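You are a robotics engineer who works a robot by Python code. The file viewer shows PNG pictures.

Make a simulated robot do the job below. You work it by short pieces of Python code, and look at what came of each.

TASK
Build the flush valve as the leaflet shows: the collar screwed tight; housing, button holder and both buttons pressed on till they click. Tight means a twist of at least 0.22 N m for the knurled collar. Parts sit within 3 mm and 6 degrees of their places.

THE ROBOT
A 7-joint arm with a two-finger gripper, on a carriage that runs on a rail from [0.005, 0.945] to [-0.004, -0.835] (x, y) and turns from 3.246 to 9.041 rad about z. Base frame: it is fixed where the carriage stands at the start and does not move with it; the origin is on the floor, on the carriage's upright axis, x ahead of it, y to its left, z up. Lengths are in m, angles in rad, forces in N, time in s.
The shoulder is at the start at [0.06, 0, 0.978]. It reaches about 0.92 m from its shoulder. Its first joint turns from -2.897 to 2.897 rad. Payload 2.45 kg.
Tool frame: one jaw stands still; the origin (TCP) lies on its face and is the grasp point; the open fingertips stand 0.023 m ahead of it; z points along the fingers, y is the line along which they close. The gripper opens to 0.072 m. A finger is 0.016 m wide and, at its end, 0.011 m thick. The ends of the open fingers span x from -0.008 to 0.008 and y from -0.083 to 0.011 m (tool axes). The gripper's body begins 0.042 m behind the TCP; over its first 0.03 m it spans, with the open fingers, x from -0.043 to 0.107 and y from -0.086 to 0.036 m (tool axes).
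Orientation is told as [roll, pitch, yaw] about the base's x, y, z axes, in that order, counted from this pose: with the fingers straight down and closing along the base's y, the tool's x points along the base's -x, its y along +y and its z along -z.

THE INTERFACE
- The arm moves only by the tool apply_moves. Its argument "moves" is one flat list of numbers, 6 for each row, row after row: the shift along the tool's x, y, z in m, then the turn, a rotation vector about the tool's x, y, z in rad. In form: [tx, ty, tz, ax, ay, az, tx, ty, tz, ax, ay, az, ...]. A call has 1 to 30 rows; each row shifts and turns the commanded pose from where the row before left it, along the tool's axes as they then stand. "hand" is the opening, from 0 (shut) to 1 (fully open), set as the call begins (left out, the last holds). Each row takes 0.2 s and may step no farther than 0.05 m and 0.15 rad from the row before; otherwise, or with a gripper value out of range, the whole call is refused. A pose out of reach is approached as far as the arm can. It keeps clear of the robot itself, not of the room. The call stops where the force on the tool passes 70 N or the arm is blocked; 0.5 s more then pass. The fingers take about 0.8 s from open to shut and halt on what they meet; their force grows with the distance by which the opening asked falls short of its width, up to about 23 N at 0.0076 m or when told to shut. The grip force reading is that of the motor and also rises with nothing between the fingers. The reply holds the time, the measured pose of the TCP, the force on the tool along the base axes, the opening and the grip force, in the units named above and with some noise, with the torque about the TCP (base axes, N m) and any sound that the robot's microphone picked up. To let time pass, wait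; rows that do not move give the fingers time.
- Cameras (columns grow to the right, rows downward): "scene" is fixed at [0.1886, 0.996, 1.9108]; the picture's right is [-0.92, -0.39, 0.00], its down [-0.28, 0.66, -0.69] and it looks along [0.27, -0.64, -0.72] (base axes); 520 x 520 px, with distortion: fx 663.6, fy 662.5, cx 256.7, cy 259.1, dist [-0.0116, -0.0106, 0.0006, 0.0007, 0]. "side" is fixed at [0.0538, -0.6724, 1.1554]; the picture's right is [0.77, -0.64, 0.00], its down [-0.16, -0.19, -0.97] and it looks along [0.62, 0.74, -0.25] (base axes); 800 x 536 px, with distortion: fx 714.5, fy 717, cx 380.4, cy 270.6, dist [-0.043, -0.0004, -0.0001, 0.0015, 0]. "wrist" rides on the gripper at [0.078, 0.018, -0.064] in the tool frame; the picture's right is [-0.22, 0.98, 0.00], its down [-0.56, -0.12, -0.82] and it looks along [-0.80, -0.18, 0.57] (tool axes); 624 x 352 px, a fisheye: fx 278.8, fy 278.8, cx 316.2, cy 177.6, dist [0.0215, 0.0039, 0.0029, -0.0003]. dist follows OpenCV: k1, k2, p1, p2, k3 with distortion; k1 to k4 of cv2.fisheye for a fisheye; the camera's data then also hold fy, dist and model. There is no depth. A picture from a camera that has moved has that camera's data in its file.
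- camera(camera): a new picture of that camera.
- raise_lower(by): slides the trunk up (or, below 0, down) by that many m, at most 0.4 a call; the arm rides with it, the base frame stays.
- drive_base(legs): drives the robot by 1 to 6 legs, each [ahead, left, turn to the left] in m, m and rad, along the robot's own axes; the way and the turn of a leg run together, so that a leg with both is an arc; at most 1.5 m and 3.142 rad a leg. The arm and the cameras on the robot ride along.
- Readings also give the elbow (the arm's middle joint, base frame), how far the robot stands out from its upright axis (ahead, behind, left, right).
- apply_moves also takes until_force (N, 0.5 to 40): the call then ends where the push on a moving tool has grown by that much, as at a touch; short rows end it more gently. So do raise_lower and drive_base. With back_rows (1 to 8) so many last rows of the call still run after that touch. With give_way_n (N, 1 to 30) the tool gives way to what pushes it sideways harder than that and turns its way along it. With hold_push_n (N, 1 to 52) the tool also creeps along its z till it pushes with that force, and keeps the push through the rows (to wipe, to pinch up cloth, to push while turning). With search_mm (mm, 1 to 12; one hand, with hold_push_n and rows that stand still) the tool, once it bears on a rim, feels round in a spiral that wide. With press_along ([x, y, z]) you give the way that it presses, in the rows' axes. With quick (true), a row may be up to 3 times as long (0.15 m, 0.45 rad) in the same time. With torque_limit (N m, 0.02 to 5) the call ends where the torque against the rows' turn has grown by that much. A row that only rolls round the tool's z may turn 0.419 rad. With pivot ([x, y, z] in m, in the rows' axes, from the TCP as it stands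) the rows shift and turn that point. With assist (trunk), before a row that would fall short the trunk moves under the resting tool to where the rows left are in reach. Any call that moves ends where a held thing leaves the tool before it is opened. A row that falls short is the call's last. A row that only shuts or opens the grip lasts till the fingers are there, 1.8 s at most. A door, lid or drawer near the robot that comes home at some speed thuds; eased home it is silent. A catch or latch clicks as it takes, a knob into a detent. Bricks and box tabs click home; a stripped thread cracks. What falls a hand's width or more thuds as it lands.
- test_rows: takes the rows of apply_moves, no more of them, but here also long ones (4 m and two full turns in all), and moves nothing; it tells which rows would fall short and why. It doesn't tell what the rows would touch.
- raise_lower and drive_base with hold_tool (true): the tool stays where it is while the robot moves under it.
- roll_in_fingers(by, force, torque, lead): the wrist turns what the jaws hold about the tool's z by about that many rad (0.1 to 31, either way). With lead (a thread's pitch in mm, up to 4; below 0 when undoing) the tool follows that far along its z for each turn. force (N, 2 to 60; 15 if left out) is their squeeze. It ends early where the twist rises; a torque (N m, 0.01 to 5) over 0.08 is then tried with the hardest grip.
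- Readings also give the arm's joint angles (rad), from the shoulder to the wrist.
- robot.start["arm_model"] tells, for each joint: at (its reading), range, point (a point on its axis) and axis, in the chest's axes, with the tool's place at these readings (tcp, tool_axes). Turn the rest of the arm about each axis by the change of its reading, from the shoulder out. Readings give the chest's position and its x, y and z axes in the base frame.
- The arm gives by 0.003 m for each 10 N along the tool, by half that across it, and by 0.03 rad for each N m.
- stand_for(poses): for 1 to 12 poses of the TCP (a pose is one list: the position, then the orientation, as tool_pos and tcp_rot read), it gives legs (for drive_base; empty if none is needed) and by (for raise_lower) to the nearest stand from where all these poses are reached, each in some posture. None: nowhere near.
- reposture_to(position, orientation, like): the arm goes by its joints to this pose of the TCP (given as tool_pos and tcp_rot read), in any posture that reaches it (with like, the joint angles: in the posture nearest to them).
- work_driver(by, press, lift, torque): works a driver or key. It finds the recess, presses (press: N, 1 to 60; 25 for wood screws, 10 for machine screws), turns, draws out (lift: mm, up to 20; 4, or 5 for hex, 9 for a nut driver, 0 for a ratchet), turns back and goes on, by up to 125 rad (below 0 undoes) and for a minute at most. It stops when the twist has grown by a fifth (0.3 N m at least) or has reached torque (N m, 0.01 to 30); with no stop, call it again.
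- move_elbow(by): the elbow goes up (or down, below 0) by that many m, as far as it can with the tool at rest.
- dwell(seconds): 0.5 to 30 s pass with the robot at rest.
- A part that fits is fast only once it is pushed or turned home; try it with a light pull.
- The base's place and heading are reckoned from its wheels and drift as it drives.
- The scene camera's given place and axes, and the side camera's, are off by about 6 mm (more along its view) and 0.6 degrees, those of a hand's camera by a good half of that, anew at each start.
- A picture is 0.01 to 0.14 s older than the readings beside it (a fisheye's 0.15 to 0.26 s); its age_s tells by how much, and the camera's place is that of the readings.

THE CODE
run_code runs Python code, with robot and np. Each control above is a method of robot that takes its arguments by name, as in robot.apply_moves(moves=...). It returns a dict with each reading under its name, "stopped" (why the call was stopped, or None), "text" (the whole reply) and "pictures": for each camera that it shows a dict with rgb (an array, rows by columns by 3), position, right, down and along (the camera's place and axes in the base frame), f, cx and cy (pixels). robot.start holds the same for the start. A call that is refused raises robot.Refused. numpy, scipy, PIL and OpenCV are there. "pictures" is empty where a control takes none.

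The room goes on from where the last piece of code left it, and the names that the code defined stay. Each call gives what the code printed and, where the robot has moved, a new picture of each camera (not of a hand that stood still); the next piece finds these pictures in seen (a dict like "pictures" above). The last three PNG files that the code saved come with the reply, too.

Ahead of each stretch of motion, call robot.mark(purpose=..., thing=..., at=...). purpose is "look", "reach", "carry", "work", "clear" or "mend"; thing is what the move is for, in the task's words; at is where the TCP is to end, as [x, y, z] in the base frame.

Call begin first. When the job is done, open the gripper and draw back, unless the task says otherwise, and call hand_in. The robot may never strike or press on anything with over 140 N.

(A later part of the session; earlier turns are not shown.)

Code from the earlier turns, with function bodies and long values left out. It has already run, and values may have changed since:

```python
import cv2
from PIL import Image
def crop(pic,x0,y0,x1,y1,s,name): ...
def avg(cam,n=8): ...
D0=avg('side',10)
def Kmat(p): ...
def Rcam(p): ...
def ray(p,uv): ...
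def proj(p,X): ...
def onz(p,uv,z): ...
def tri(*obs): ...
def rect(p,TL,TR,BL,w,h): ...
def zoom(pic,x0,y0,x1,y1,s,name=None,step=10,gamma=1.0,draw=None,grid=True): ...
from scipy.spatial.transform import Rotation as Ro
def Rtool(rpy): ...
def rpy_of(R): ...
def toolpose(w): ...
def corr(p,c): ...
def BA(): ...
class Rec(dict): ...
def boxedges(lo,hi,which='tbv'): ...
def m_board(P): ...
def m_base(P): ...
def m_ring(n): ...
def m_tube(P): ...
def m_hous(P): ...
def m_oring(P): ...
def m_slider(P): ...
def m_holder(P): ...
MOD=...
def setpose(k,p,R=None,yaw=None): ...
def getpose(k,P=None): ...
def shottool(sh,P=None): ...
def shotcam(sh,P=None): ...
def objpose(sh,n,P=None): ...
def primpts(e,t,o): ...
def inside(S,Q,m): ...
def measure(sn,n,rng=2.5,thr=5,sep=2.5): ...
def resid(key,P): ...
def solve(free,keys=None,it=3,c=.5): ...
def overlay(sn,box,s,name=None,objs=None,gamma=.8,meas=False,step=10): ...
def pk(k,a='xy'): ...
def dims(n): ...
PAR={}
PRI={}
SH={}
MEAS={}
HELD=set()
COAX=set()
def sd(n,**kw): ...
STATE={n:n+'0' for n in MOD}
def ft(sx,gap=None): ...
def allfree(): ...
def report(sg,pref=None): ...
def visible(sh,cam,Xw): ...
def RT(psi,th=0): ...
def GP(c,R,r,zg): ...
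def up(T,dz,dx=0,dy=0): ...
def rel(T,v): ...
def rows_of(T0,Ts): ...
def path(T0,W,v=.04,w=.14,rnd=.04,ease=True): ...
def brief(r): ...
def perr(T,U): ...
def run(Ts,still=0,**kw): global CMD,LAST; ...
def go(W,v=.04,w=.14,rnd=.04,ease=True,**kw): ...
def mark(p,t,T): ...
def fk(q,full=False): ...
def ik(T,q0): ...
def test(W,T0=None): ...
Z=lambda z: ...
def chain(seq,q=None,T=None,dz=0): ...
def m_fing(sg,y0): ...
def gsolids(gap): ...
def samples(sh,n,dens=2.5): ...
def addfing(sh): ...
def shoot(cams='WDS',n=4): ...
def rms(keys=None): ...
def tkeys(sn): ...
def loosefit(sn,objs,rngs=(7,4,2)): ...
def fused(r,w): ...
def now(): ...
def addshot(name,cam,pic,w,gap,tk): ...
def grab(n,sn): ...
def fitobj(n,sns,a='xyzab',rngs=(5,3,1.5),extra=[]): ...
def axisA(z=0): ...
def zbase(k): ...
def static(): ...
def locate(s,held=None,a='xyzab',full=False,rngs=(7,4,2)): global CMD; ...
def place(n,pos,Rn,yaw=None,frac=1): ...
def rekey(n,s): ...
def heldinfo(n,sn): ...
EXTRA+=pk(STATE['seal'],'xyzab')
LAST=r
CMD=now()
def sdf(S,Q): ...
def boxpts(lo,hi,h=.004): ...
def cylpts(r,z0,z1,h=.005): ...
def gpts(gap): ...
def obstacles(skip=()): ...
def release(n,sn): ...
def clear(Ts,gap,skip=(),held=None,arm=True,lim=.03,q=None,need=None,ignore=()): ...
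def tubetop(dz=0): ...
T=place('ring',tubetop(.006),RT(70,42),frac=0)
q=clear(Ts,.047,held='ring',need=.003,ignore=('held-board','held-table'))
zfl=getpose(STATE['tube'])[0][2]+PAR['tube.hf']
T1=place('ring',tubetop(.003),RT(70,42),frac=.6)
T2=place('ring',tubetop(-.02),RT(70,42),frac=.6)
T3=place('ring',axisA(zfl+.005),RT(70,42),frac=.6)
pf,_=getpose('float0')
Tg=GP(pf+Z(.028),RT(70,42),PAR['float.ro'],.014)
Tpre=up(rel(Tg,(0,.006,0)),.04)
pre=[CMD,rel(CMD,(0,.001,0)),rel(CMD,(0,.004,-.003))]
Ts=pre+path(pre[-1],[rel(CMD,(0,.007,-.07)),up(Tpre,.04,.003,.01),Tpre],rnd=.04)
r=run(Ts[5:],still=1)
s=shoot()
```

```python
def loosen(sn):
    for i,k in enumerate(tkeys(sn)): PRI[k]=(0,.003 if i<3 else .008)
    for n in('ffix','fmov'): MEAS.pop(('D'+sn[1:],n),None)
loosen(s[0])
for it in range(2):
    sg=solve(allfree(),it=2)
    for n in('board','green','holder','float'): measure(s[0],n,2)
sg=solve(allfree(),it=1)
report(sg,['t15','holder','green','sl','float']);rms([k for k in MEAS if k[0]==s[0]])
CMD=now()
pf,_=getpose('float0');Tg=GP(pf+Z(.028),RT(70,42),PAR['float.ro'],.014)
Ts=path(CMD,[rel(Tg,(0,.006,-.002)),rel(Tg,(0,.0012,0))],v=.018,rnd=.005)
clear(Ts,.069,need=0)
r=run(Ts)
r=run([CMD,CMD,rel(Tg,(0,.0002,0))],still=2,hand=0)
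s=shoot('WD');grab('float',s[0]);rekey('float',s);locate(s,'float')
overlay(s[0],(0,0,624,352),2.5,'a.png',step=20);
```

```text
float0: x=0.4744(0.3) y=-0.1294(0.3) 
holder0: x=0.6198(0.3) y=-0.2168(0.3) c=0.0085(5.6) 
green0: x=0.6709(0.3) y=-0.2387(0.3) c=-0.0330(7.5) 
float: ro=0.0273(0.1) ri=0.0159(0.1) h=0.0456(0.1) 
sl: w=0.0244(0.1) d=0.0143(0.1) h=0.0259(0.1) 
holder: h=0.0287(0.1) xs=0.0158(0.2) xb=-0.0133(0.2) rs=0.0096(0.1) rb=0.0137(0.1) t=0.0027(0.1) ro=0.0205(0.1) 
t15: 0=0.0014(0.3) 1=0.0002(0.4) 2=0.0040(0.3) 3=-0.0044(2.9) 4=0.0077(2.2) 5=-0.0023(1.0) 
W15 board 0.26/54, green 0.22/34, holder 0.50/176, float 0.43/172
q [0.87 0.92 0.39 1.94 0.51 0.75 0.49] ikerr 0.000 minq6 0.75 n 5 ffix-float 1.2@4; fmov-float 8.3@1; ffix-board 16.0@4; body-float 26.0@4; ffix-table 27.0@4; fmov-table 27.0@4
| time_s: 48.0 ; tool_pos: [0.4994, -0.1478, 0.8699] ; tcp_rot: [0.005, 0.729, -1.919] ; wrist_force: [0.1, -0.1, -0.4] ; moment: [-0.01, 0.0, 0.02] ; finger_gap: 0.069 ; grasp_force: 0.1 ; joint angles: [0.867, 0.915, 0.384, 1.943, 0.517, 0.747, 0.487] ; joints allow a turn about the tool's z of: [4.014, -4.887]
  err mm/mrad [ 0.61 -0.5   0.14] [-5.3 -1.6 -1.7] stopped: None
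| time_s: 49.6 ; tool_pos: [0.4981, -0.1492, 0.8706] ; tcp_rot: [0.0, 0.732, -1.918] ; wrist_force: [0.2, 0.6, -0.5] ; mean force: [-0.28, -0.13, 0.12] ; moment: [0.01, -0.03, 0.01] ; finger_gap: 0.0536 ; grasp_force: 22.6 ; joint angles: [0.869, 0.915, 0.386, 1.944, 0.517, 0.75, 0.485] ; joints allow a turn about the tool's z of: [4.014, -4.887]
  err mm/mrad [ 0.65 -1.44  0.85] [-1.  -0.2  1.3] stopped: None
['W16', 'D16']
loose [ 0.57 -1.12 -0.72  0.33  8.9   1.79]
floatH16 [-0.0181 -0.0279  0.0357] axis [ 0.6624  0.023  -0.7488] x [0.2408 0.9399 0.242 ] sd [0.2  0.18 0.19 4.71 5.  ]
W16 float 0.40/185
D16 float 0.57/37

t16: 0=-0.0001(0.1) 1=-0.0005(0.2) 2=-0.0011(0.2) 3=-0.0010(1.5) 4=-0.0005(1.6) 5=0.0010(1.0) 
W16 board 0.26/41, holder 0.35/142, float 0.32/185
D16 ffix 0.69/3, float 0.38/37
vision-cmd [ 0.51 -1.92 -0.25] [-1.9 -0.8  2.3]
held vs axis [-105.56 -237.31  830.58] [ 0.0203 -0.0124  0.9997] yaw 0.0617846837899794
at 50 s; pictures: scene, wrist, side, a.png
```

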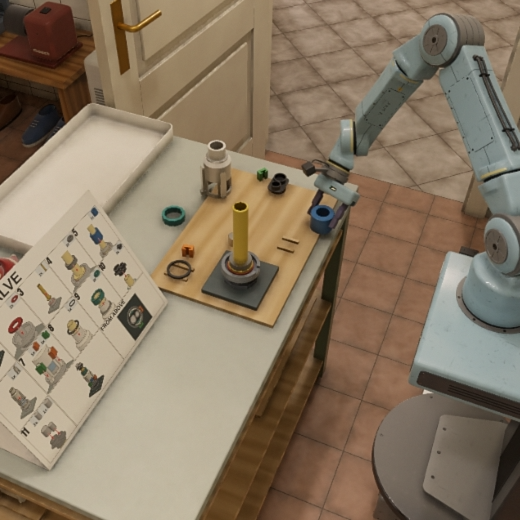

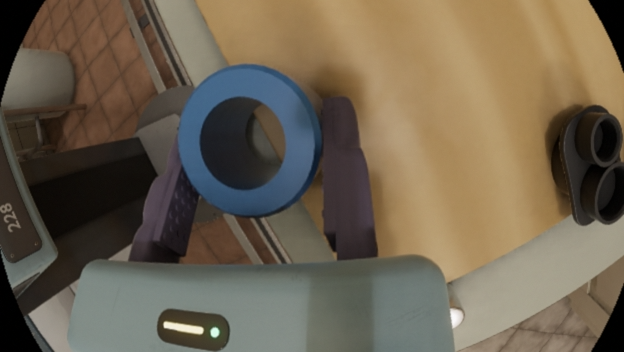

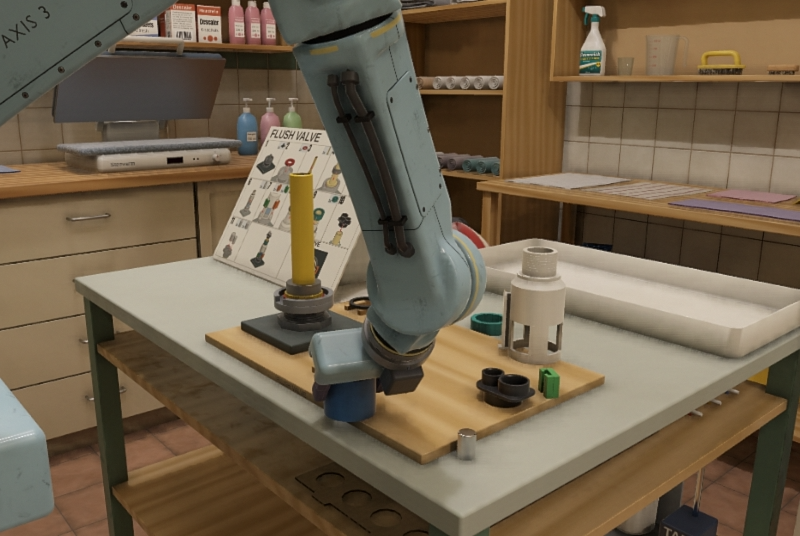

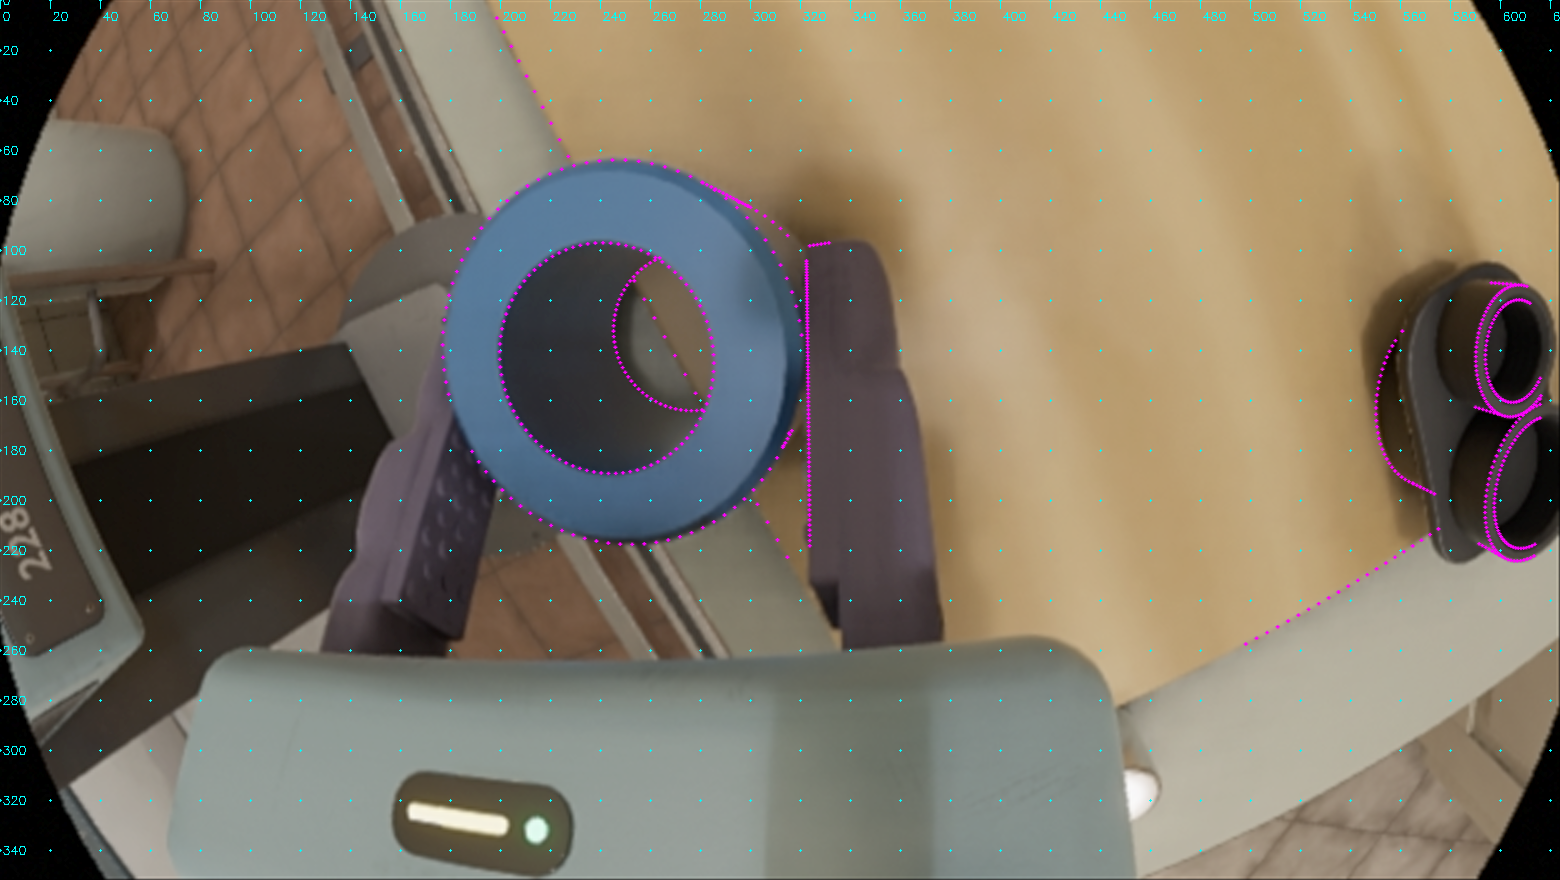

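```python
def square(n,gap=None):
    p,R=getpose(STATE[n]);a=R[:,2].copy();b=a*[1,0,1];b/=np.linalg.norm(b);M=Ro.from_rotvec(np.cross(a,b)).as_matrix()
    p=p.copy();p[1]=-(gap or LAST['finger_gap'])/2;k=STATE[n]+'s';setpose(k,p,M@R);HELD.add(k);STATE[n]=k
square('float')
T=place('float',tubetop(.006),RT(70,42),frac=0)
Ts=path(CMD,[up(CMD,.07),place('float',(.555,.045,1.08),RT(70,42),frac=0),up(T,.025),T],rnd=.06)
q=clear(Ts,.054,held='float',need=.003,ignore=('held-board','held-table'))
mark('carry','blue float',T)
r=run(Ts,still=2)
s=shoot();rekey('float',s);locate(s,'float',full=True);print(getpose(STATE['float']))
overlay(s[0],(100,0,450,260),4,'a.png',step=20);overlay(s[1],(250,100,360,220),9,'b.png');overlay(s[2],(200,150,290,250),10,'c.png');
```

```text
q [0.36 0.53 0.43 1.76 0.49 0.88 1.17] ikerr 0.000 minq6 0.78 n 13 held-tube 11.4@12; held-board 14.9@0; ffix-tube 24.9@12; fmov-tube 25.0@12; held-table 25.9@0
| time_s: 52.7 ; tool_pos: [0.6036, 0.0879, 1.0982] ; tcp_rot: [0.002, 0.732, -1.917] ; wrist_force: [0.2, 0.5, -0.6] ; mean force: [-0.07, 0.11, -0.69] ; moment: [0.03, -0.03, -0.04] ; finger_gap: 0.0536 ; grasp_force: 23.0 ; joint angles: [0.361, 0.527, 0.433, 1.759, 0.483, 0.887, 1.18] ; joints allow a turn about the tool's z of: [2.094, -5.411]
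  err mm/mrad [ 0.93 -0.36  1.62] [-1.  -0.5  1.2] stopped: None
['W17', 'D17', 'S17']
loose [ 1.43 -0.15 -1.96 -2.63  4.58 -2.94]
floatH17 [-0.0178 -0.0279  0.0353] axis [ 0.6639  0.0251 -0.7474] x [0.2391 0.9399 0.2439] sd [0.12 0.11 0.11 3.02 2.92]
W17 float 0.18/192
D17 float 0.35/44
S17 float 0.21/56

wrist: 0=-0.0033(0.1) 1=0.0003(0.3) 2=0.0069(0.2) 3=-0.0033(0.5) 4=0.0019(0.6) 5=-0.0102(0.6) f=-0.0009(0.4) 
board0: x=0.6198(0.2) y=-0.0284(0.2) z=0.8313(0.4) c=0.0025(0.8) 
base0: x=0.5804(0.2) y=0.1069(0.2) z=0.0020(0.1) c=-0.0021(0.9) 
t17: 0=-0.0000(0.2) 1=-0.0003(0.3) 2=-0.0012(0.3) 3=-0.0008(0.8) 4=0.0002(0.8) 5=-0.0014(0.7) 
W17 board 0.28/152, base 0.13/83, tube 4.16/29, hous 0.21/119, oring 0.20/94, orange 0.21/24, collar 0.23/98, bigb 0.29/26, seal 1.33/1, float 0.17/192
D17 ffix 0.41/16, float 0.31/44
S17 float 0.15/56
vision-cmd [ 0.92 -0.69  0.39] [-1.8 -0.3 -0.2]
held vs axis [  -0.13   -0.49 1057.94] [ 0.0204 -0.0115  0.9997] yaw -0.08405035064056107
(array([-0.0181, -0.0279,  0.0353]), array([[ 0.2394,  0.7075,  0.6649],
       [ 0.9399, -0.3406,  0.024 ],
       [ 0.2434,  0.6192, -0.7465]]))
at 53 s; pictures: scene, wrist, side, a.png, b.png, c.png
```

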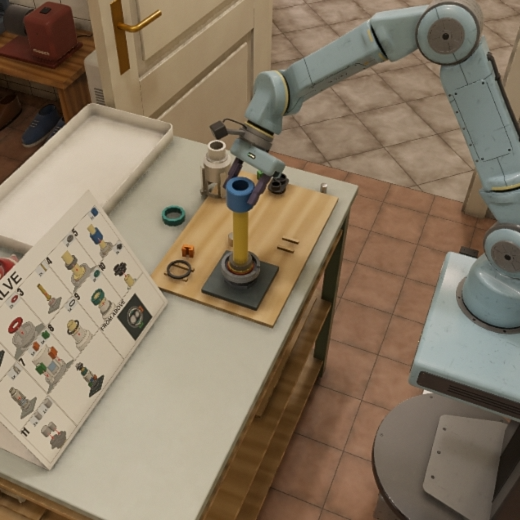

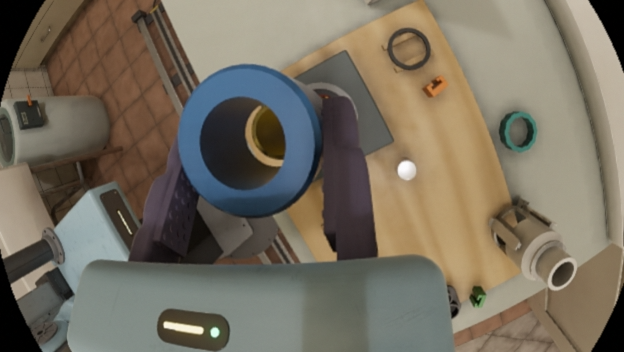

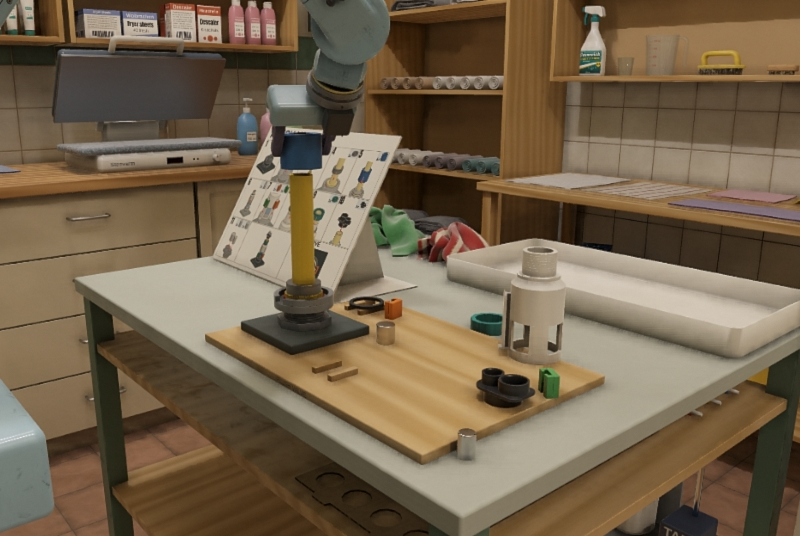

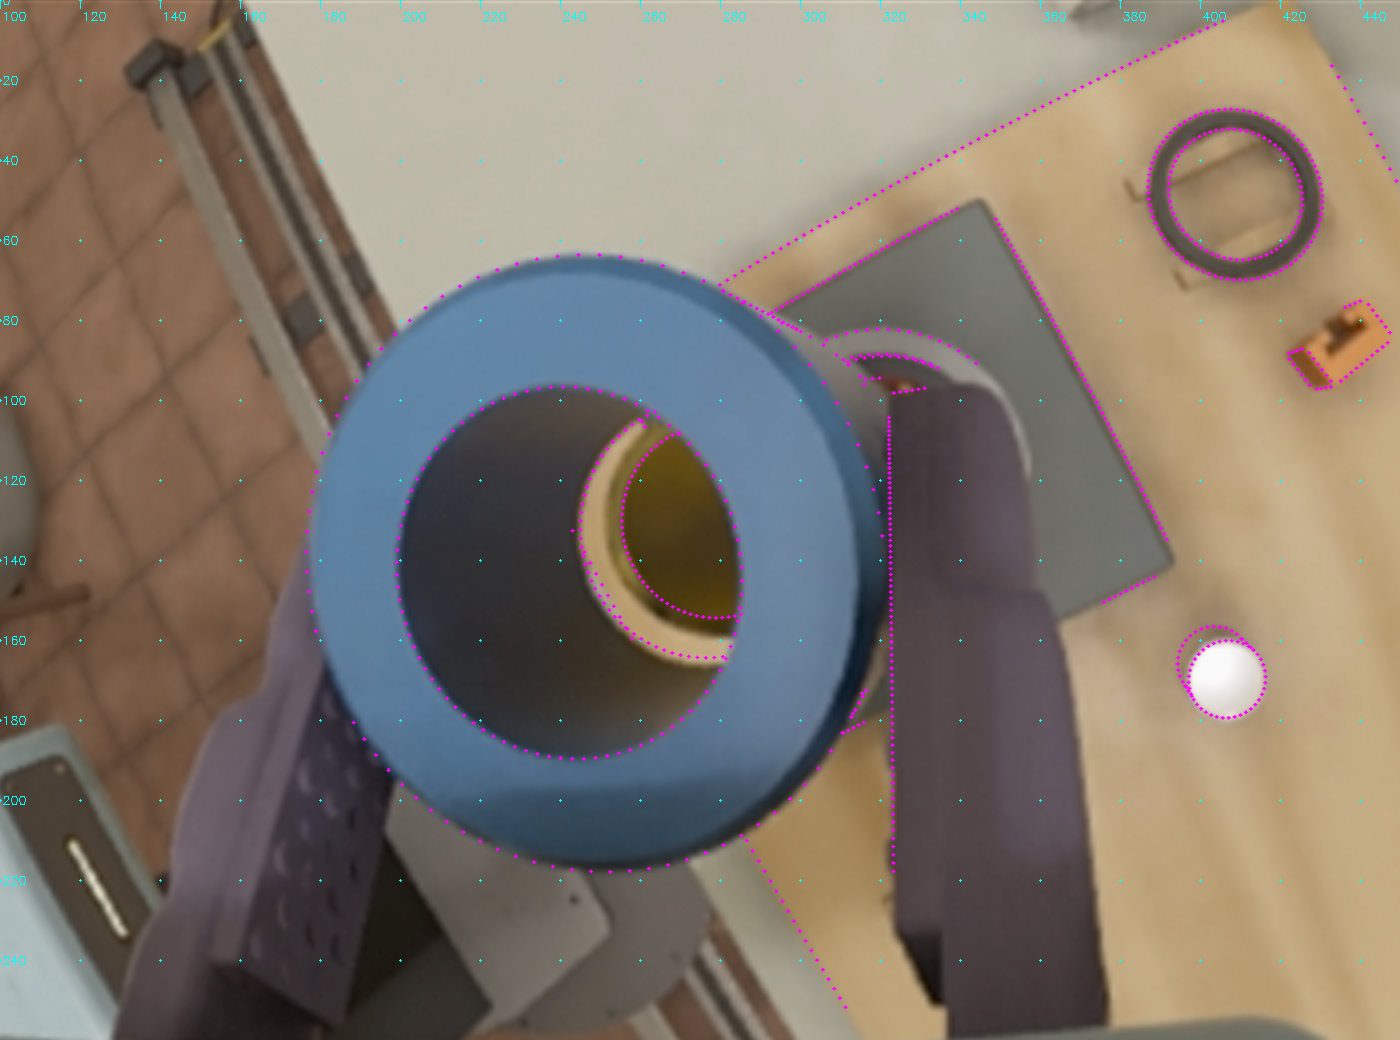

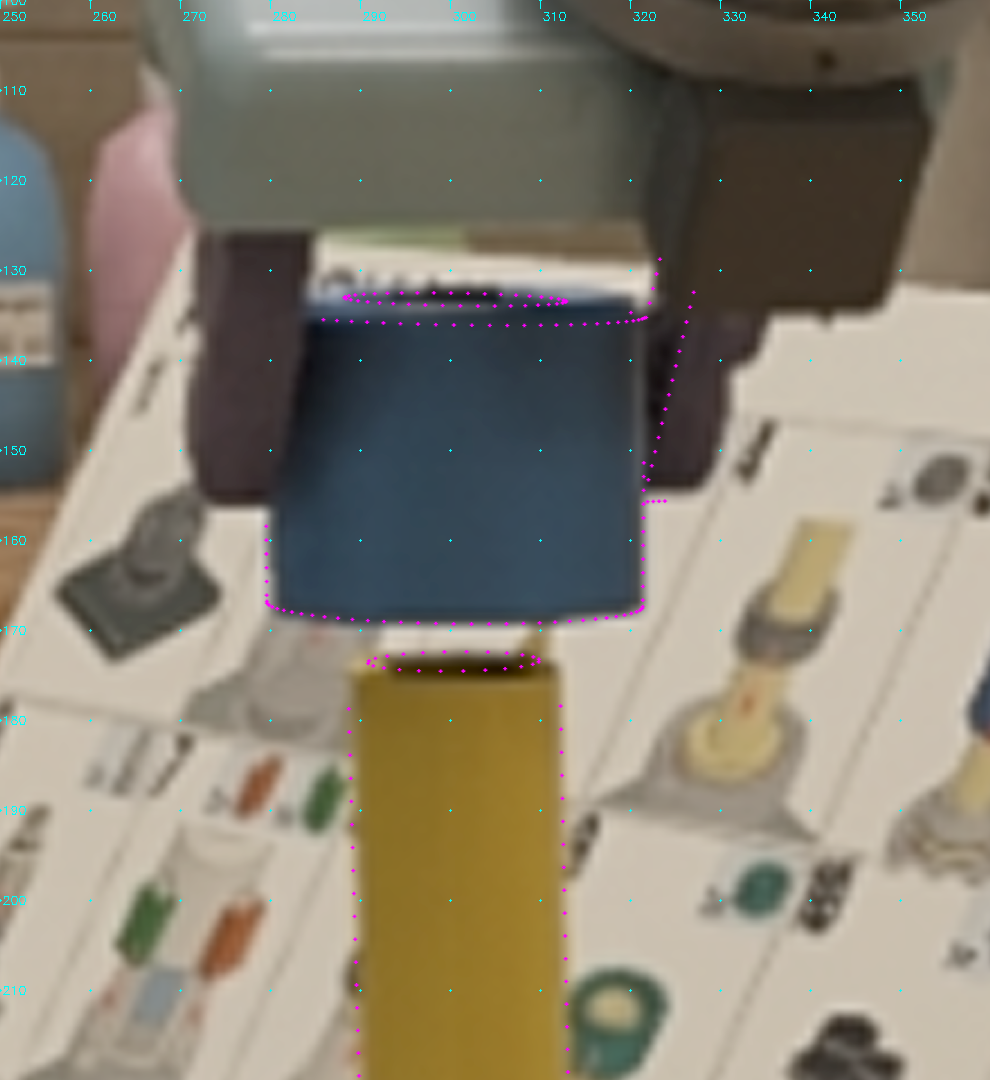

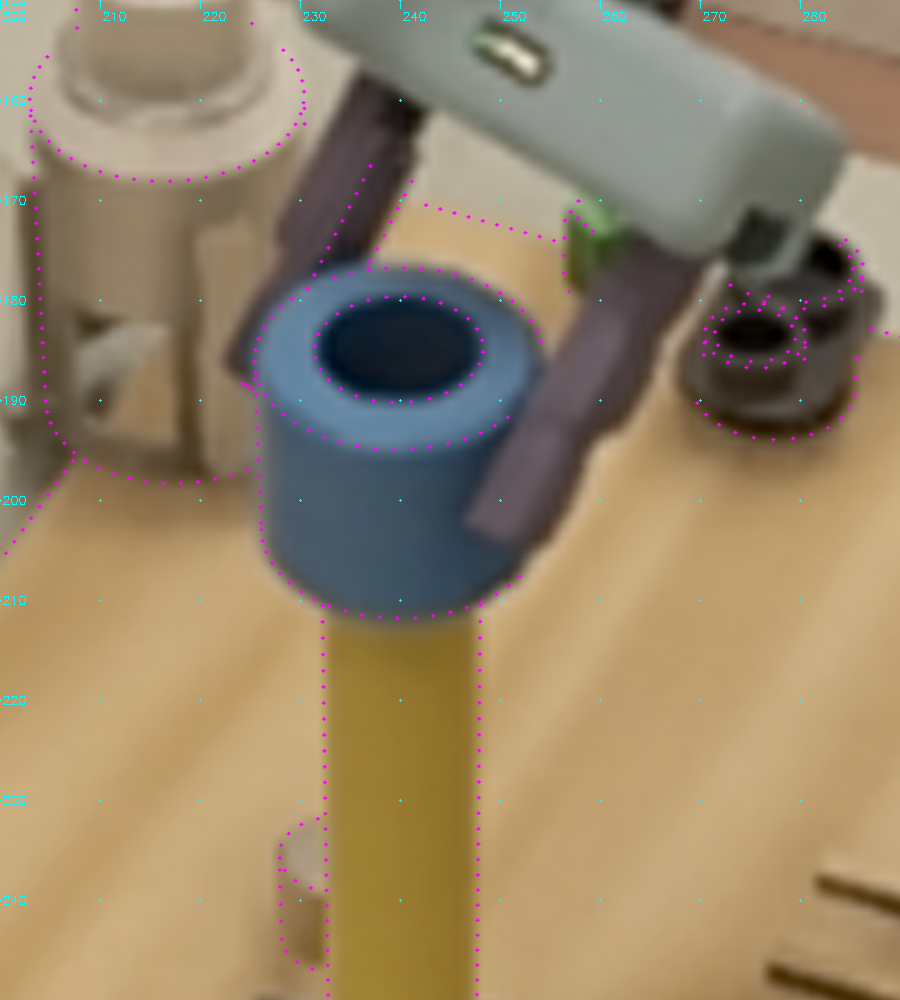

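```python
MEAS.pop((s[0],'tube'))
zs=getpose('ringP')[0][2]+PAR['ring.h'];print(zs)
T1=place('float',tubetop(.003),RT(70,42));T2=place('float',tubetop(-.025),RT(70,42));T3=place('float',axisA(zs+.002),RT(70,42))
clear(path(T2,[T3],v=.02),.054,need=.005)
mark('carry','blue float',T3)
r=run([T1]+path(T1,[T2],v=.005,ease=False),until_force=6)
assert not r['stopped']
r=go([T3],v=.016)
s=shoot('WD');rekey('float',s);locate(s,'float',a='xyz')
overlay(s[0],(0,0,624,352),2.5,'a.png',step=20);
```

```text
0.9053510637564598
q [0.42 0.81 0.54 1.87 0.71 0.5  0.95] ikerr 0.000 minq6 0.50 n 8 body-tube 7.6@7; cam-tube 9.1@7; fmov-tube 10.9@0; ffix-tube 11.6@7; fmov-base 17.3@7; fmov-ring 17.5@7; ffix-base 18.9@7; ffix-ring 18.9@7; wrist-tube 24.8@7
| time_s: 54.6 ; tool_pos: [0.6023, 0.0926, 1.0642] ; tcp_rot: [0.028, 0.724, -1.903] ; wrist_force: [0.0, -0.3, -0.1] ; moment: [-0.01, -0.01, 0.04] ; finger_gap: 0.0536 ; grasp_force: 22.8 ; joint angles: [0.358, 0.569, 0.443, 1.805, 0.545, 0.78, 1.134] ; joints allow a turn about the tool's z of: [2.269, -5.411]
  err mm/mrad [-0.1   3.61 -1.24] [-1.7  4.7 -1. ] stopped: None
| time_s: 57.0 ; tool_pos: [0.6012, 0.0904, 0.944] ; tcp_rot: [0.028, 0.724, -1.903] ; wrist_force: [0.3, -0.5, 0.1] ; moment: [-0.01, -0.04, 0.0] ; finger_gap: 0.0536 ; grasp_force: 22.7 ; joint angles: [0.407, 0.808, 0.513, 1.873, 0.728, 0.508, 0.937] ; joints allow a turn about the tool's z of: [2.618, -5.585]
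  err mm/mrad [-1.41  1.64 -2.45] [-0.9  5.2 -0.9] stopped: None
['W18', 'D18']
loose [ 0.93 -0.98  1.29  0.97 -0.31  0.69]
floatH18 [-0.018  -0.0277  0.0352] axis [ 0.6649  0.024  -0.7465] x [0.2394 0.9399 0.2434] sd [0.14 0.08 0.15]
W18 float 0.30/90
D18 float 0.87/30

t18: 0=0.0009(0.1) 1=-0.0010(0.0) 2=0.0013(0.1) 3=0.0010(0.3) 4=-0.0004(0.4) 5=0.0007(0.4) 
W18 board 0.25/120, base 0.12/171, tube 0.34/49, hous 0.31/58, oring 0.20/79, orange 0.20/37, seal 1.43/1, collar 0.30/141, bigb 0.47/46, float 0.28/90
D18 ffix 0.92/6, float 0.91/30
vision-cmd [-0.49  0.67 -1.17] [ 0.   4.9 -0.3]
held vs axis [ -0.55   0.62 906.39] [ 0.0049 -0.0001  1.    ] yaw -0.09046276347451321
at 57 s; pictures: scene, wrist, side, a.png
```

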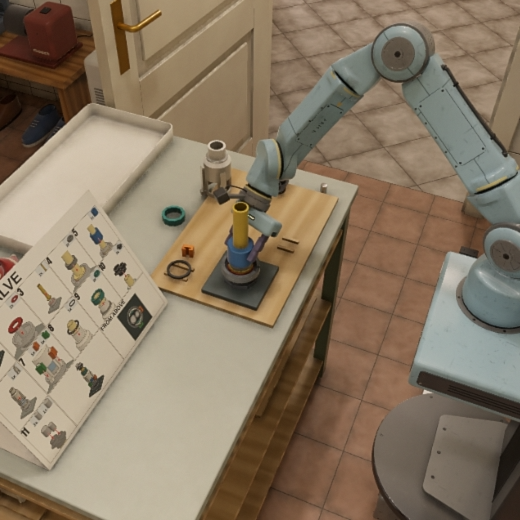

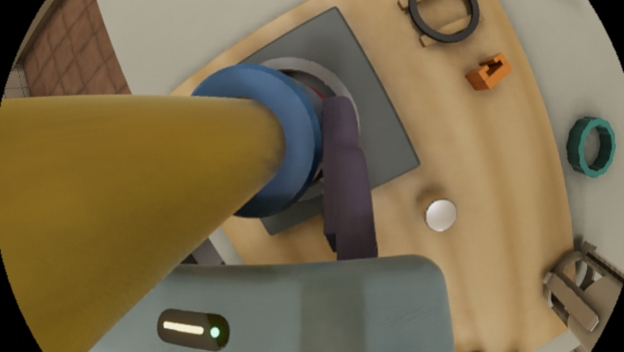

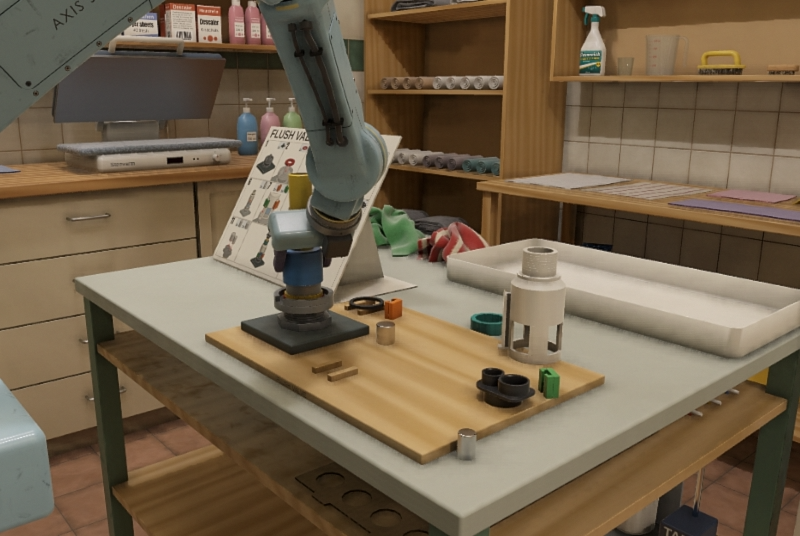

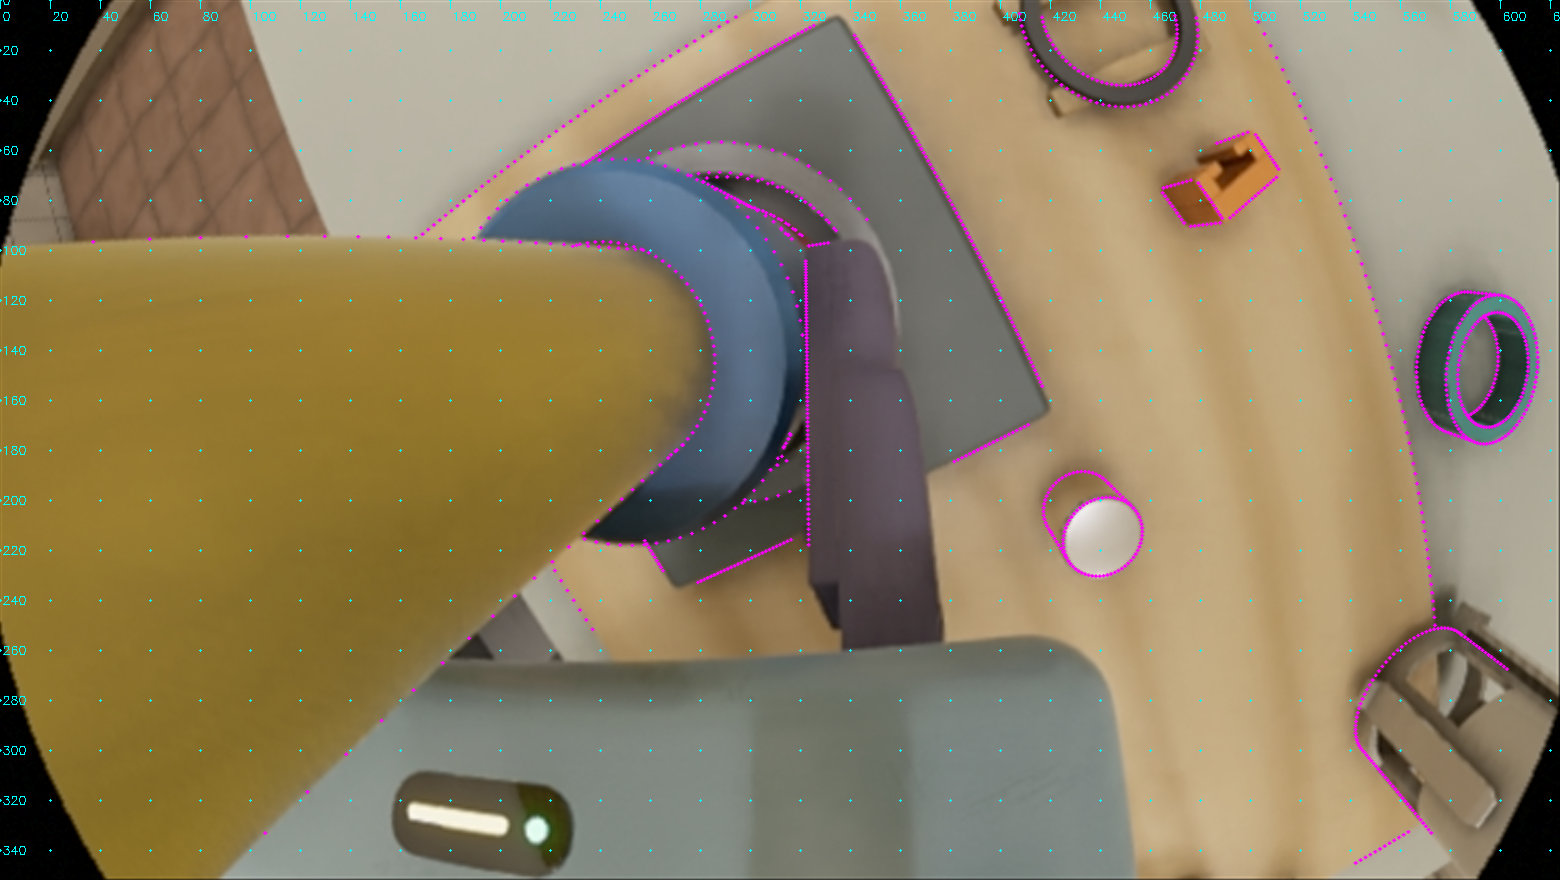

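```python
lib8=r'''
def m_hous(P):
    ro,rn,ri,h,hl,hs,r1,r2,wh,z0,z1,rk,wk=[P['hous.'+k] for k in('ro','rn','ri','h','hl','hs','r1','r2','wh','z0','z1','rk','wk')]
    E=[('c',0,0,h,ri),('s',0,0,hl+.002,h-.003,rn),('s',0,0,.003,hs-.002,ro),('c',0,0,hs,ro),('c',0,0,0,ro)]
    S=[('cyl',0,0,0,hs,ro,ri),('cyl',0,0,0,hs+.005,ro-.005,ri),('cyl',0,0,0,hl,.026,ri),('cyl',0,0,0,h,rn,ri)]
    for f in (lambda a,b,z:(a,b,z),lambda a,b,z:(b,a,z)):
        for sy in(-1,1):
            E+=[('l',f(r2,sy*wh/2,z0),f(r2,sy*wh/2,z1)),('l',f(r1,sy*wh/2,z0),f(r1,sy*wh/2,z1))]
        S+=[('box',f(r1,-wh/2,z0),f(r2,wh/2,z1)),('box',f(.03,-.0022,z0),f(r2,.0022,z1))]
    lo,hi=(.03,-wk/2,0),(rk,wk/2,z0)
    E+=[e for e in boxedges(lo,hi) if e[1][0]>.031 and e[2][0]>.031];S+=[('box',lo,hi),('box',(-wk/2,.03,z0-.003),(wk/2,rk,z0))]
    return E,S
MOD['hous']=m_hous
'''
open('lib8.py','w').write(lib8);exec(lib8)
sd('hous',r1=.0385,r2=.0415,wh=.0135,z0=.012,z1=.082,rk=.046,wk=.012)
print(getpose('hous0'),{k:round(v,4) for k,v in PAR.items() if k.startswith('hous.')})
def autobox(sn,n,m=8):
    uv=np.concatenate([g[2] for g in samples(SH[sn],n)]);lo=uv.min(0)-m;hi=uv.max(0)+m;c=(lo+hi)/2;w=max(hi-lo)/2
    return (c[0]-w,c[1]-w,c[0]+w,c[1]+w)
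def tiles(sns,n,name,size=520,cols=3,objs=None,gamma=.8,meas=False,m=8):
    ims=[]
    for sn in sns:
        b=autobox(sn,n,m);c=overlay(sn,b,size/(b[2]-b[0]),objs=[n] if objs is None else objs,gamma=gamma,meas=meas,step=20);c=cv2.resize(c,(size,size));cv2.putText(c,sn,(size-60,size-10),0,.6,(255,255,0),2);ims.append(c)
    while len(ims)%cols: ims.append(0*ims[0])
    Image.fromarray(np.vstack([np.hstack(ims[i:i+cols]) for i in range(0,len(ims),cols)])).save(name)
HS=['W9','W11','W13','W18','D0','S0'];tiles(HS,'hous','a.png')
```

```text
(array([ 0.7553, -0.1533,  0.8313]), array([[ 0.7071, -0.7071,  0.    ],
       [ 0.7071,  0.7071,  0.    ],
       [ 0.    ,  0.    ,  1.    ]])) {'hous.ro': np.float64(0.0329), 'hous.rn': np.float64(0.0208), 'hous.ri': np.float64(0.0159), 'hous.h': np.float64(0.1376), 'hous.hl': 0.111, 'hous.hs': np.float64(0.0946), 'hous.r1': 0.0385, 'hous.r2': 0.0415, 'hous.wh': 0.0135, 'hous.z0': 0.012, 'hous.z1': 0.082, 'hous.rk': 0.046, 'hous.wk': 0.012}
at 57 s; pictures: a.png
```

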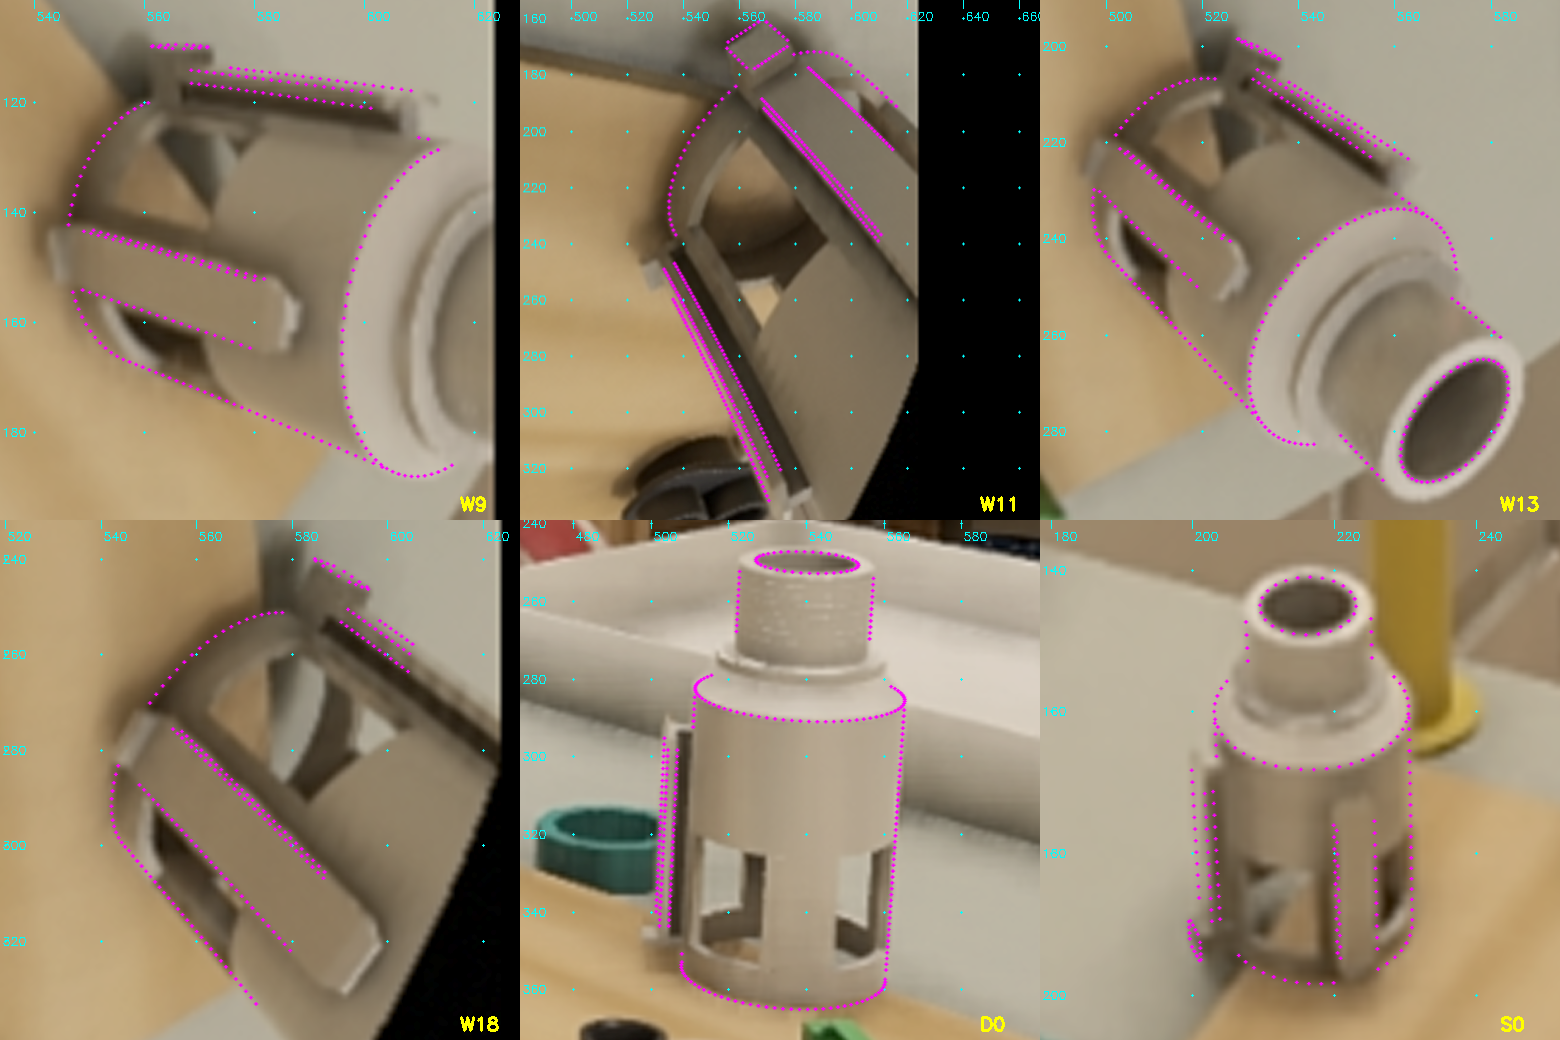

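```python
HD=['hous.'+k for k in('r1','r2','wh','rk','wk','z0')]
for k in HD: PRI[k]=(PAR[k],.0007)
PRI['hous.z1']=(.082,1e-5)
HA=[sn for sn in SH if (sn,'hous') in MEAS]
for it in range(2):
    for sn in HA: measure(sn,'hous',2)
    sg=solve(pk('hous0','xyc')+HD,[(sn,'hous') for sn in HA])
report(sg);EXTRA.append('hous0:c')
tiles(HS,'hous','a.png')
setpose('floatP',(0,0,zs-PAR['board0:z']));COAX.add('floatP');STATE['float']='floatP'
ph,Rh=getpose('hous0')
Tg=GP(ph+Z(.1135),RT(0),PAR['hous.rn'],.023)
Tpre=up(rel(Tg,(0,.006,0)),.035,-.03)
pre=[CMD,rel(CMD,(0,.001,0)),rel(CMD,(0,.004,-.003))]
W=[rel(CMD,(0,.007,-.075)),(np.array([.66,-.09,1.04]),RT(30,15)),Tpre]
Ts=pre+path(pre[-1],W,rnd=.04)
clear(Ts[2:],.066,need=.002)
test(W+[rel(Tg,(0,.006,-.005)),Tg,up(Tg,.05,-.02),GP((.62,-.02,1.17),RT(80),.021,.023),GP(axisA(1.18),RT(135),.021,.023),GP(axisA(.99),RT(135),.021,.023)])
Dc=shotcam('D0')
for z in(.107,.109,.111,.113): print(z,proj(Dc,ph+Z(z)+.0208*np.array([-.8,-.6,0])))
zoom(D0,510,240,570,300,15,'b.png');
```

```text
hous0: x=0.7552(0.0) y=-0.1532(0.0) c=0.0028(1.7) 
hous: r1=0.0386(0.1) r2=0.0418(0.1) wh=0.0145(0.1) rk=0.0451(0.1) wk=0.0117(0.2) z0=0.0120(0.3) 
q [ 0.11  1.06 -0.43  0.84 -0.07  1.55  2.25] ikerr 0.000 minq6 0.53 n 15 ffix-float 2.9@0; fmov-float 7.8@1; body-tube 9.1@0; cam-tube 13.0@0; ffix-tube 14.9@0; ffix-hous 17.7@14; fmov-tube 19.5@1; ffix-ring 20.8@0; fmov-ring 21.8@0; ffix-base 22.2@0; fmov-base 25.7@0; fmov-hous 26.5@14; wrist-tube 27.1@0; body-float 29.8@0
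every row is in reach
0.107 [538.229  278.1184]
0.109 [538.3235 276.5168]
0.111 [538.4181 274.9133]
0.113 [538.5127 273.308 ]
at 57 s; pictures: scene, wrist, side, a.png, b.png
```

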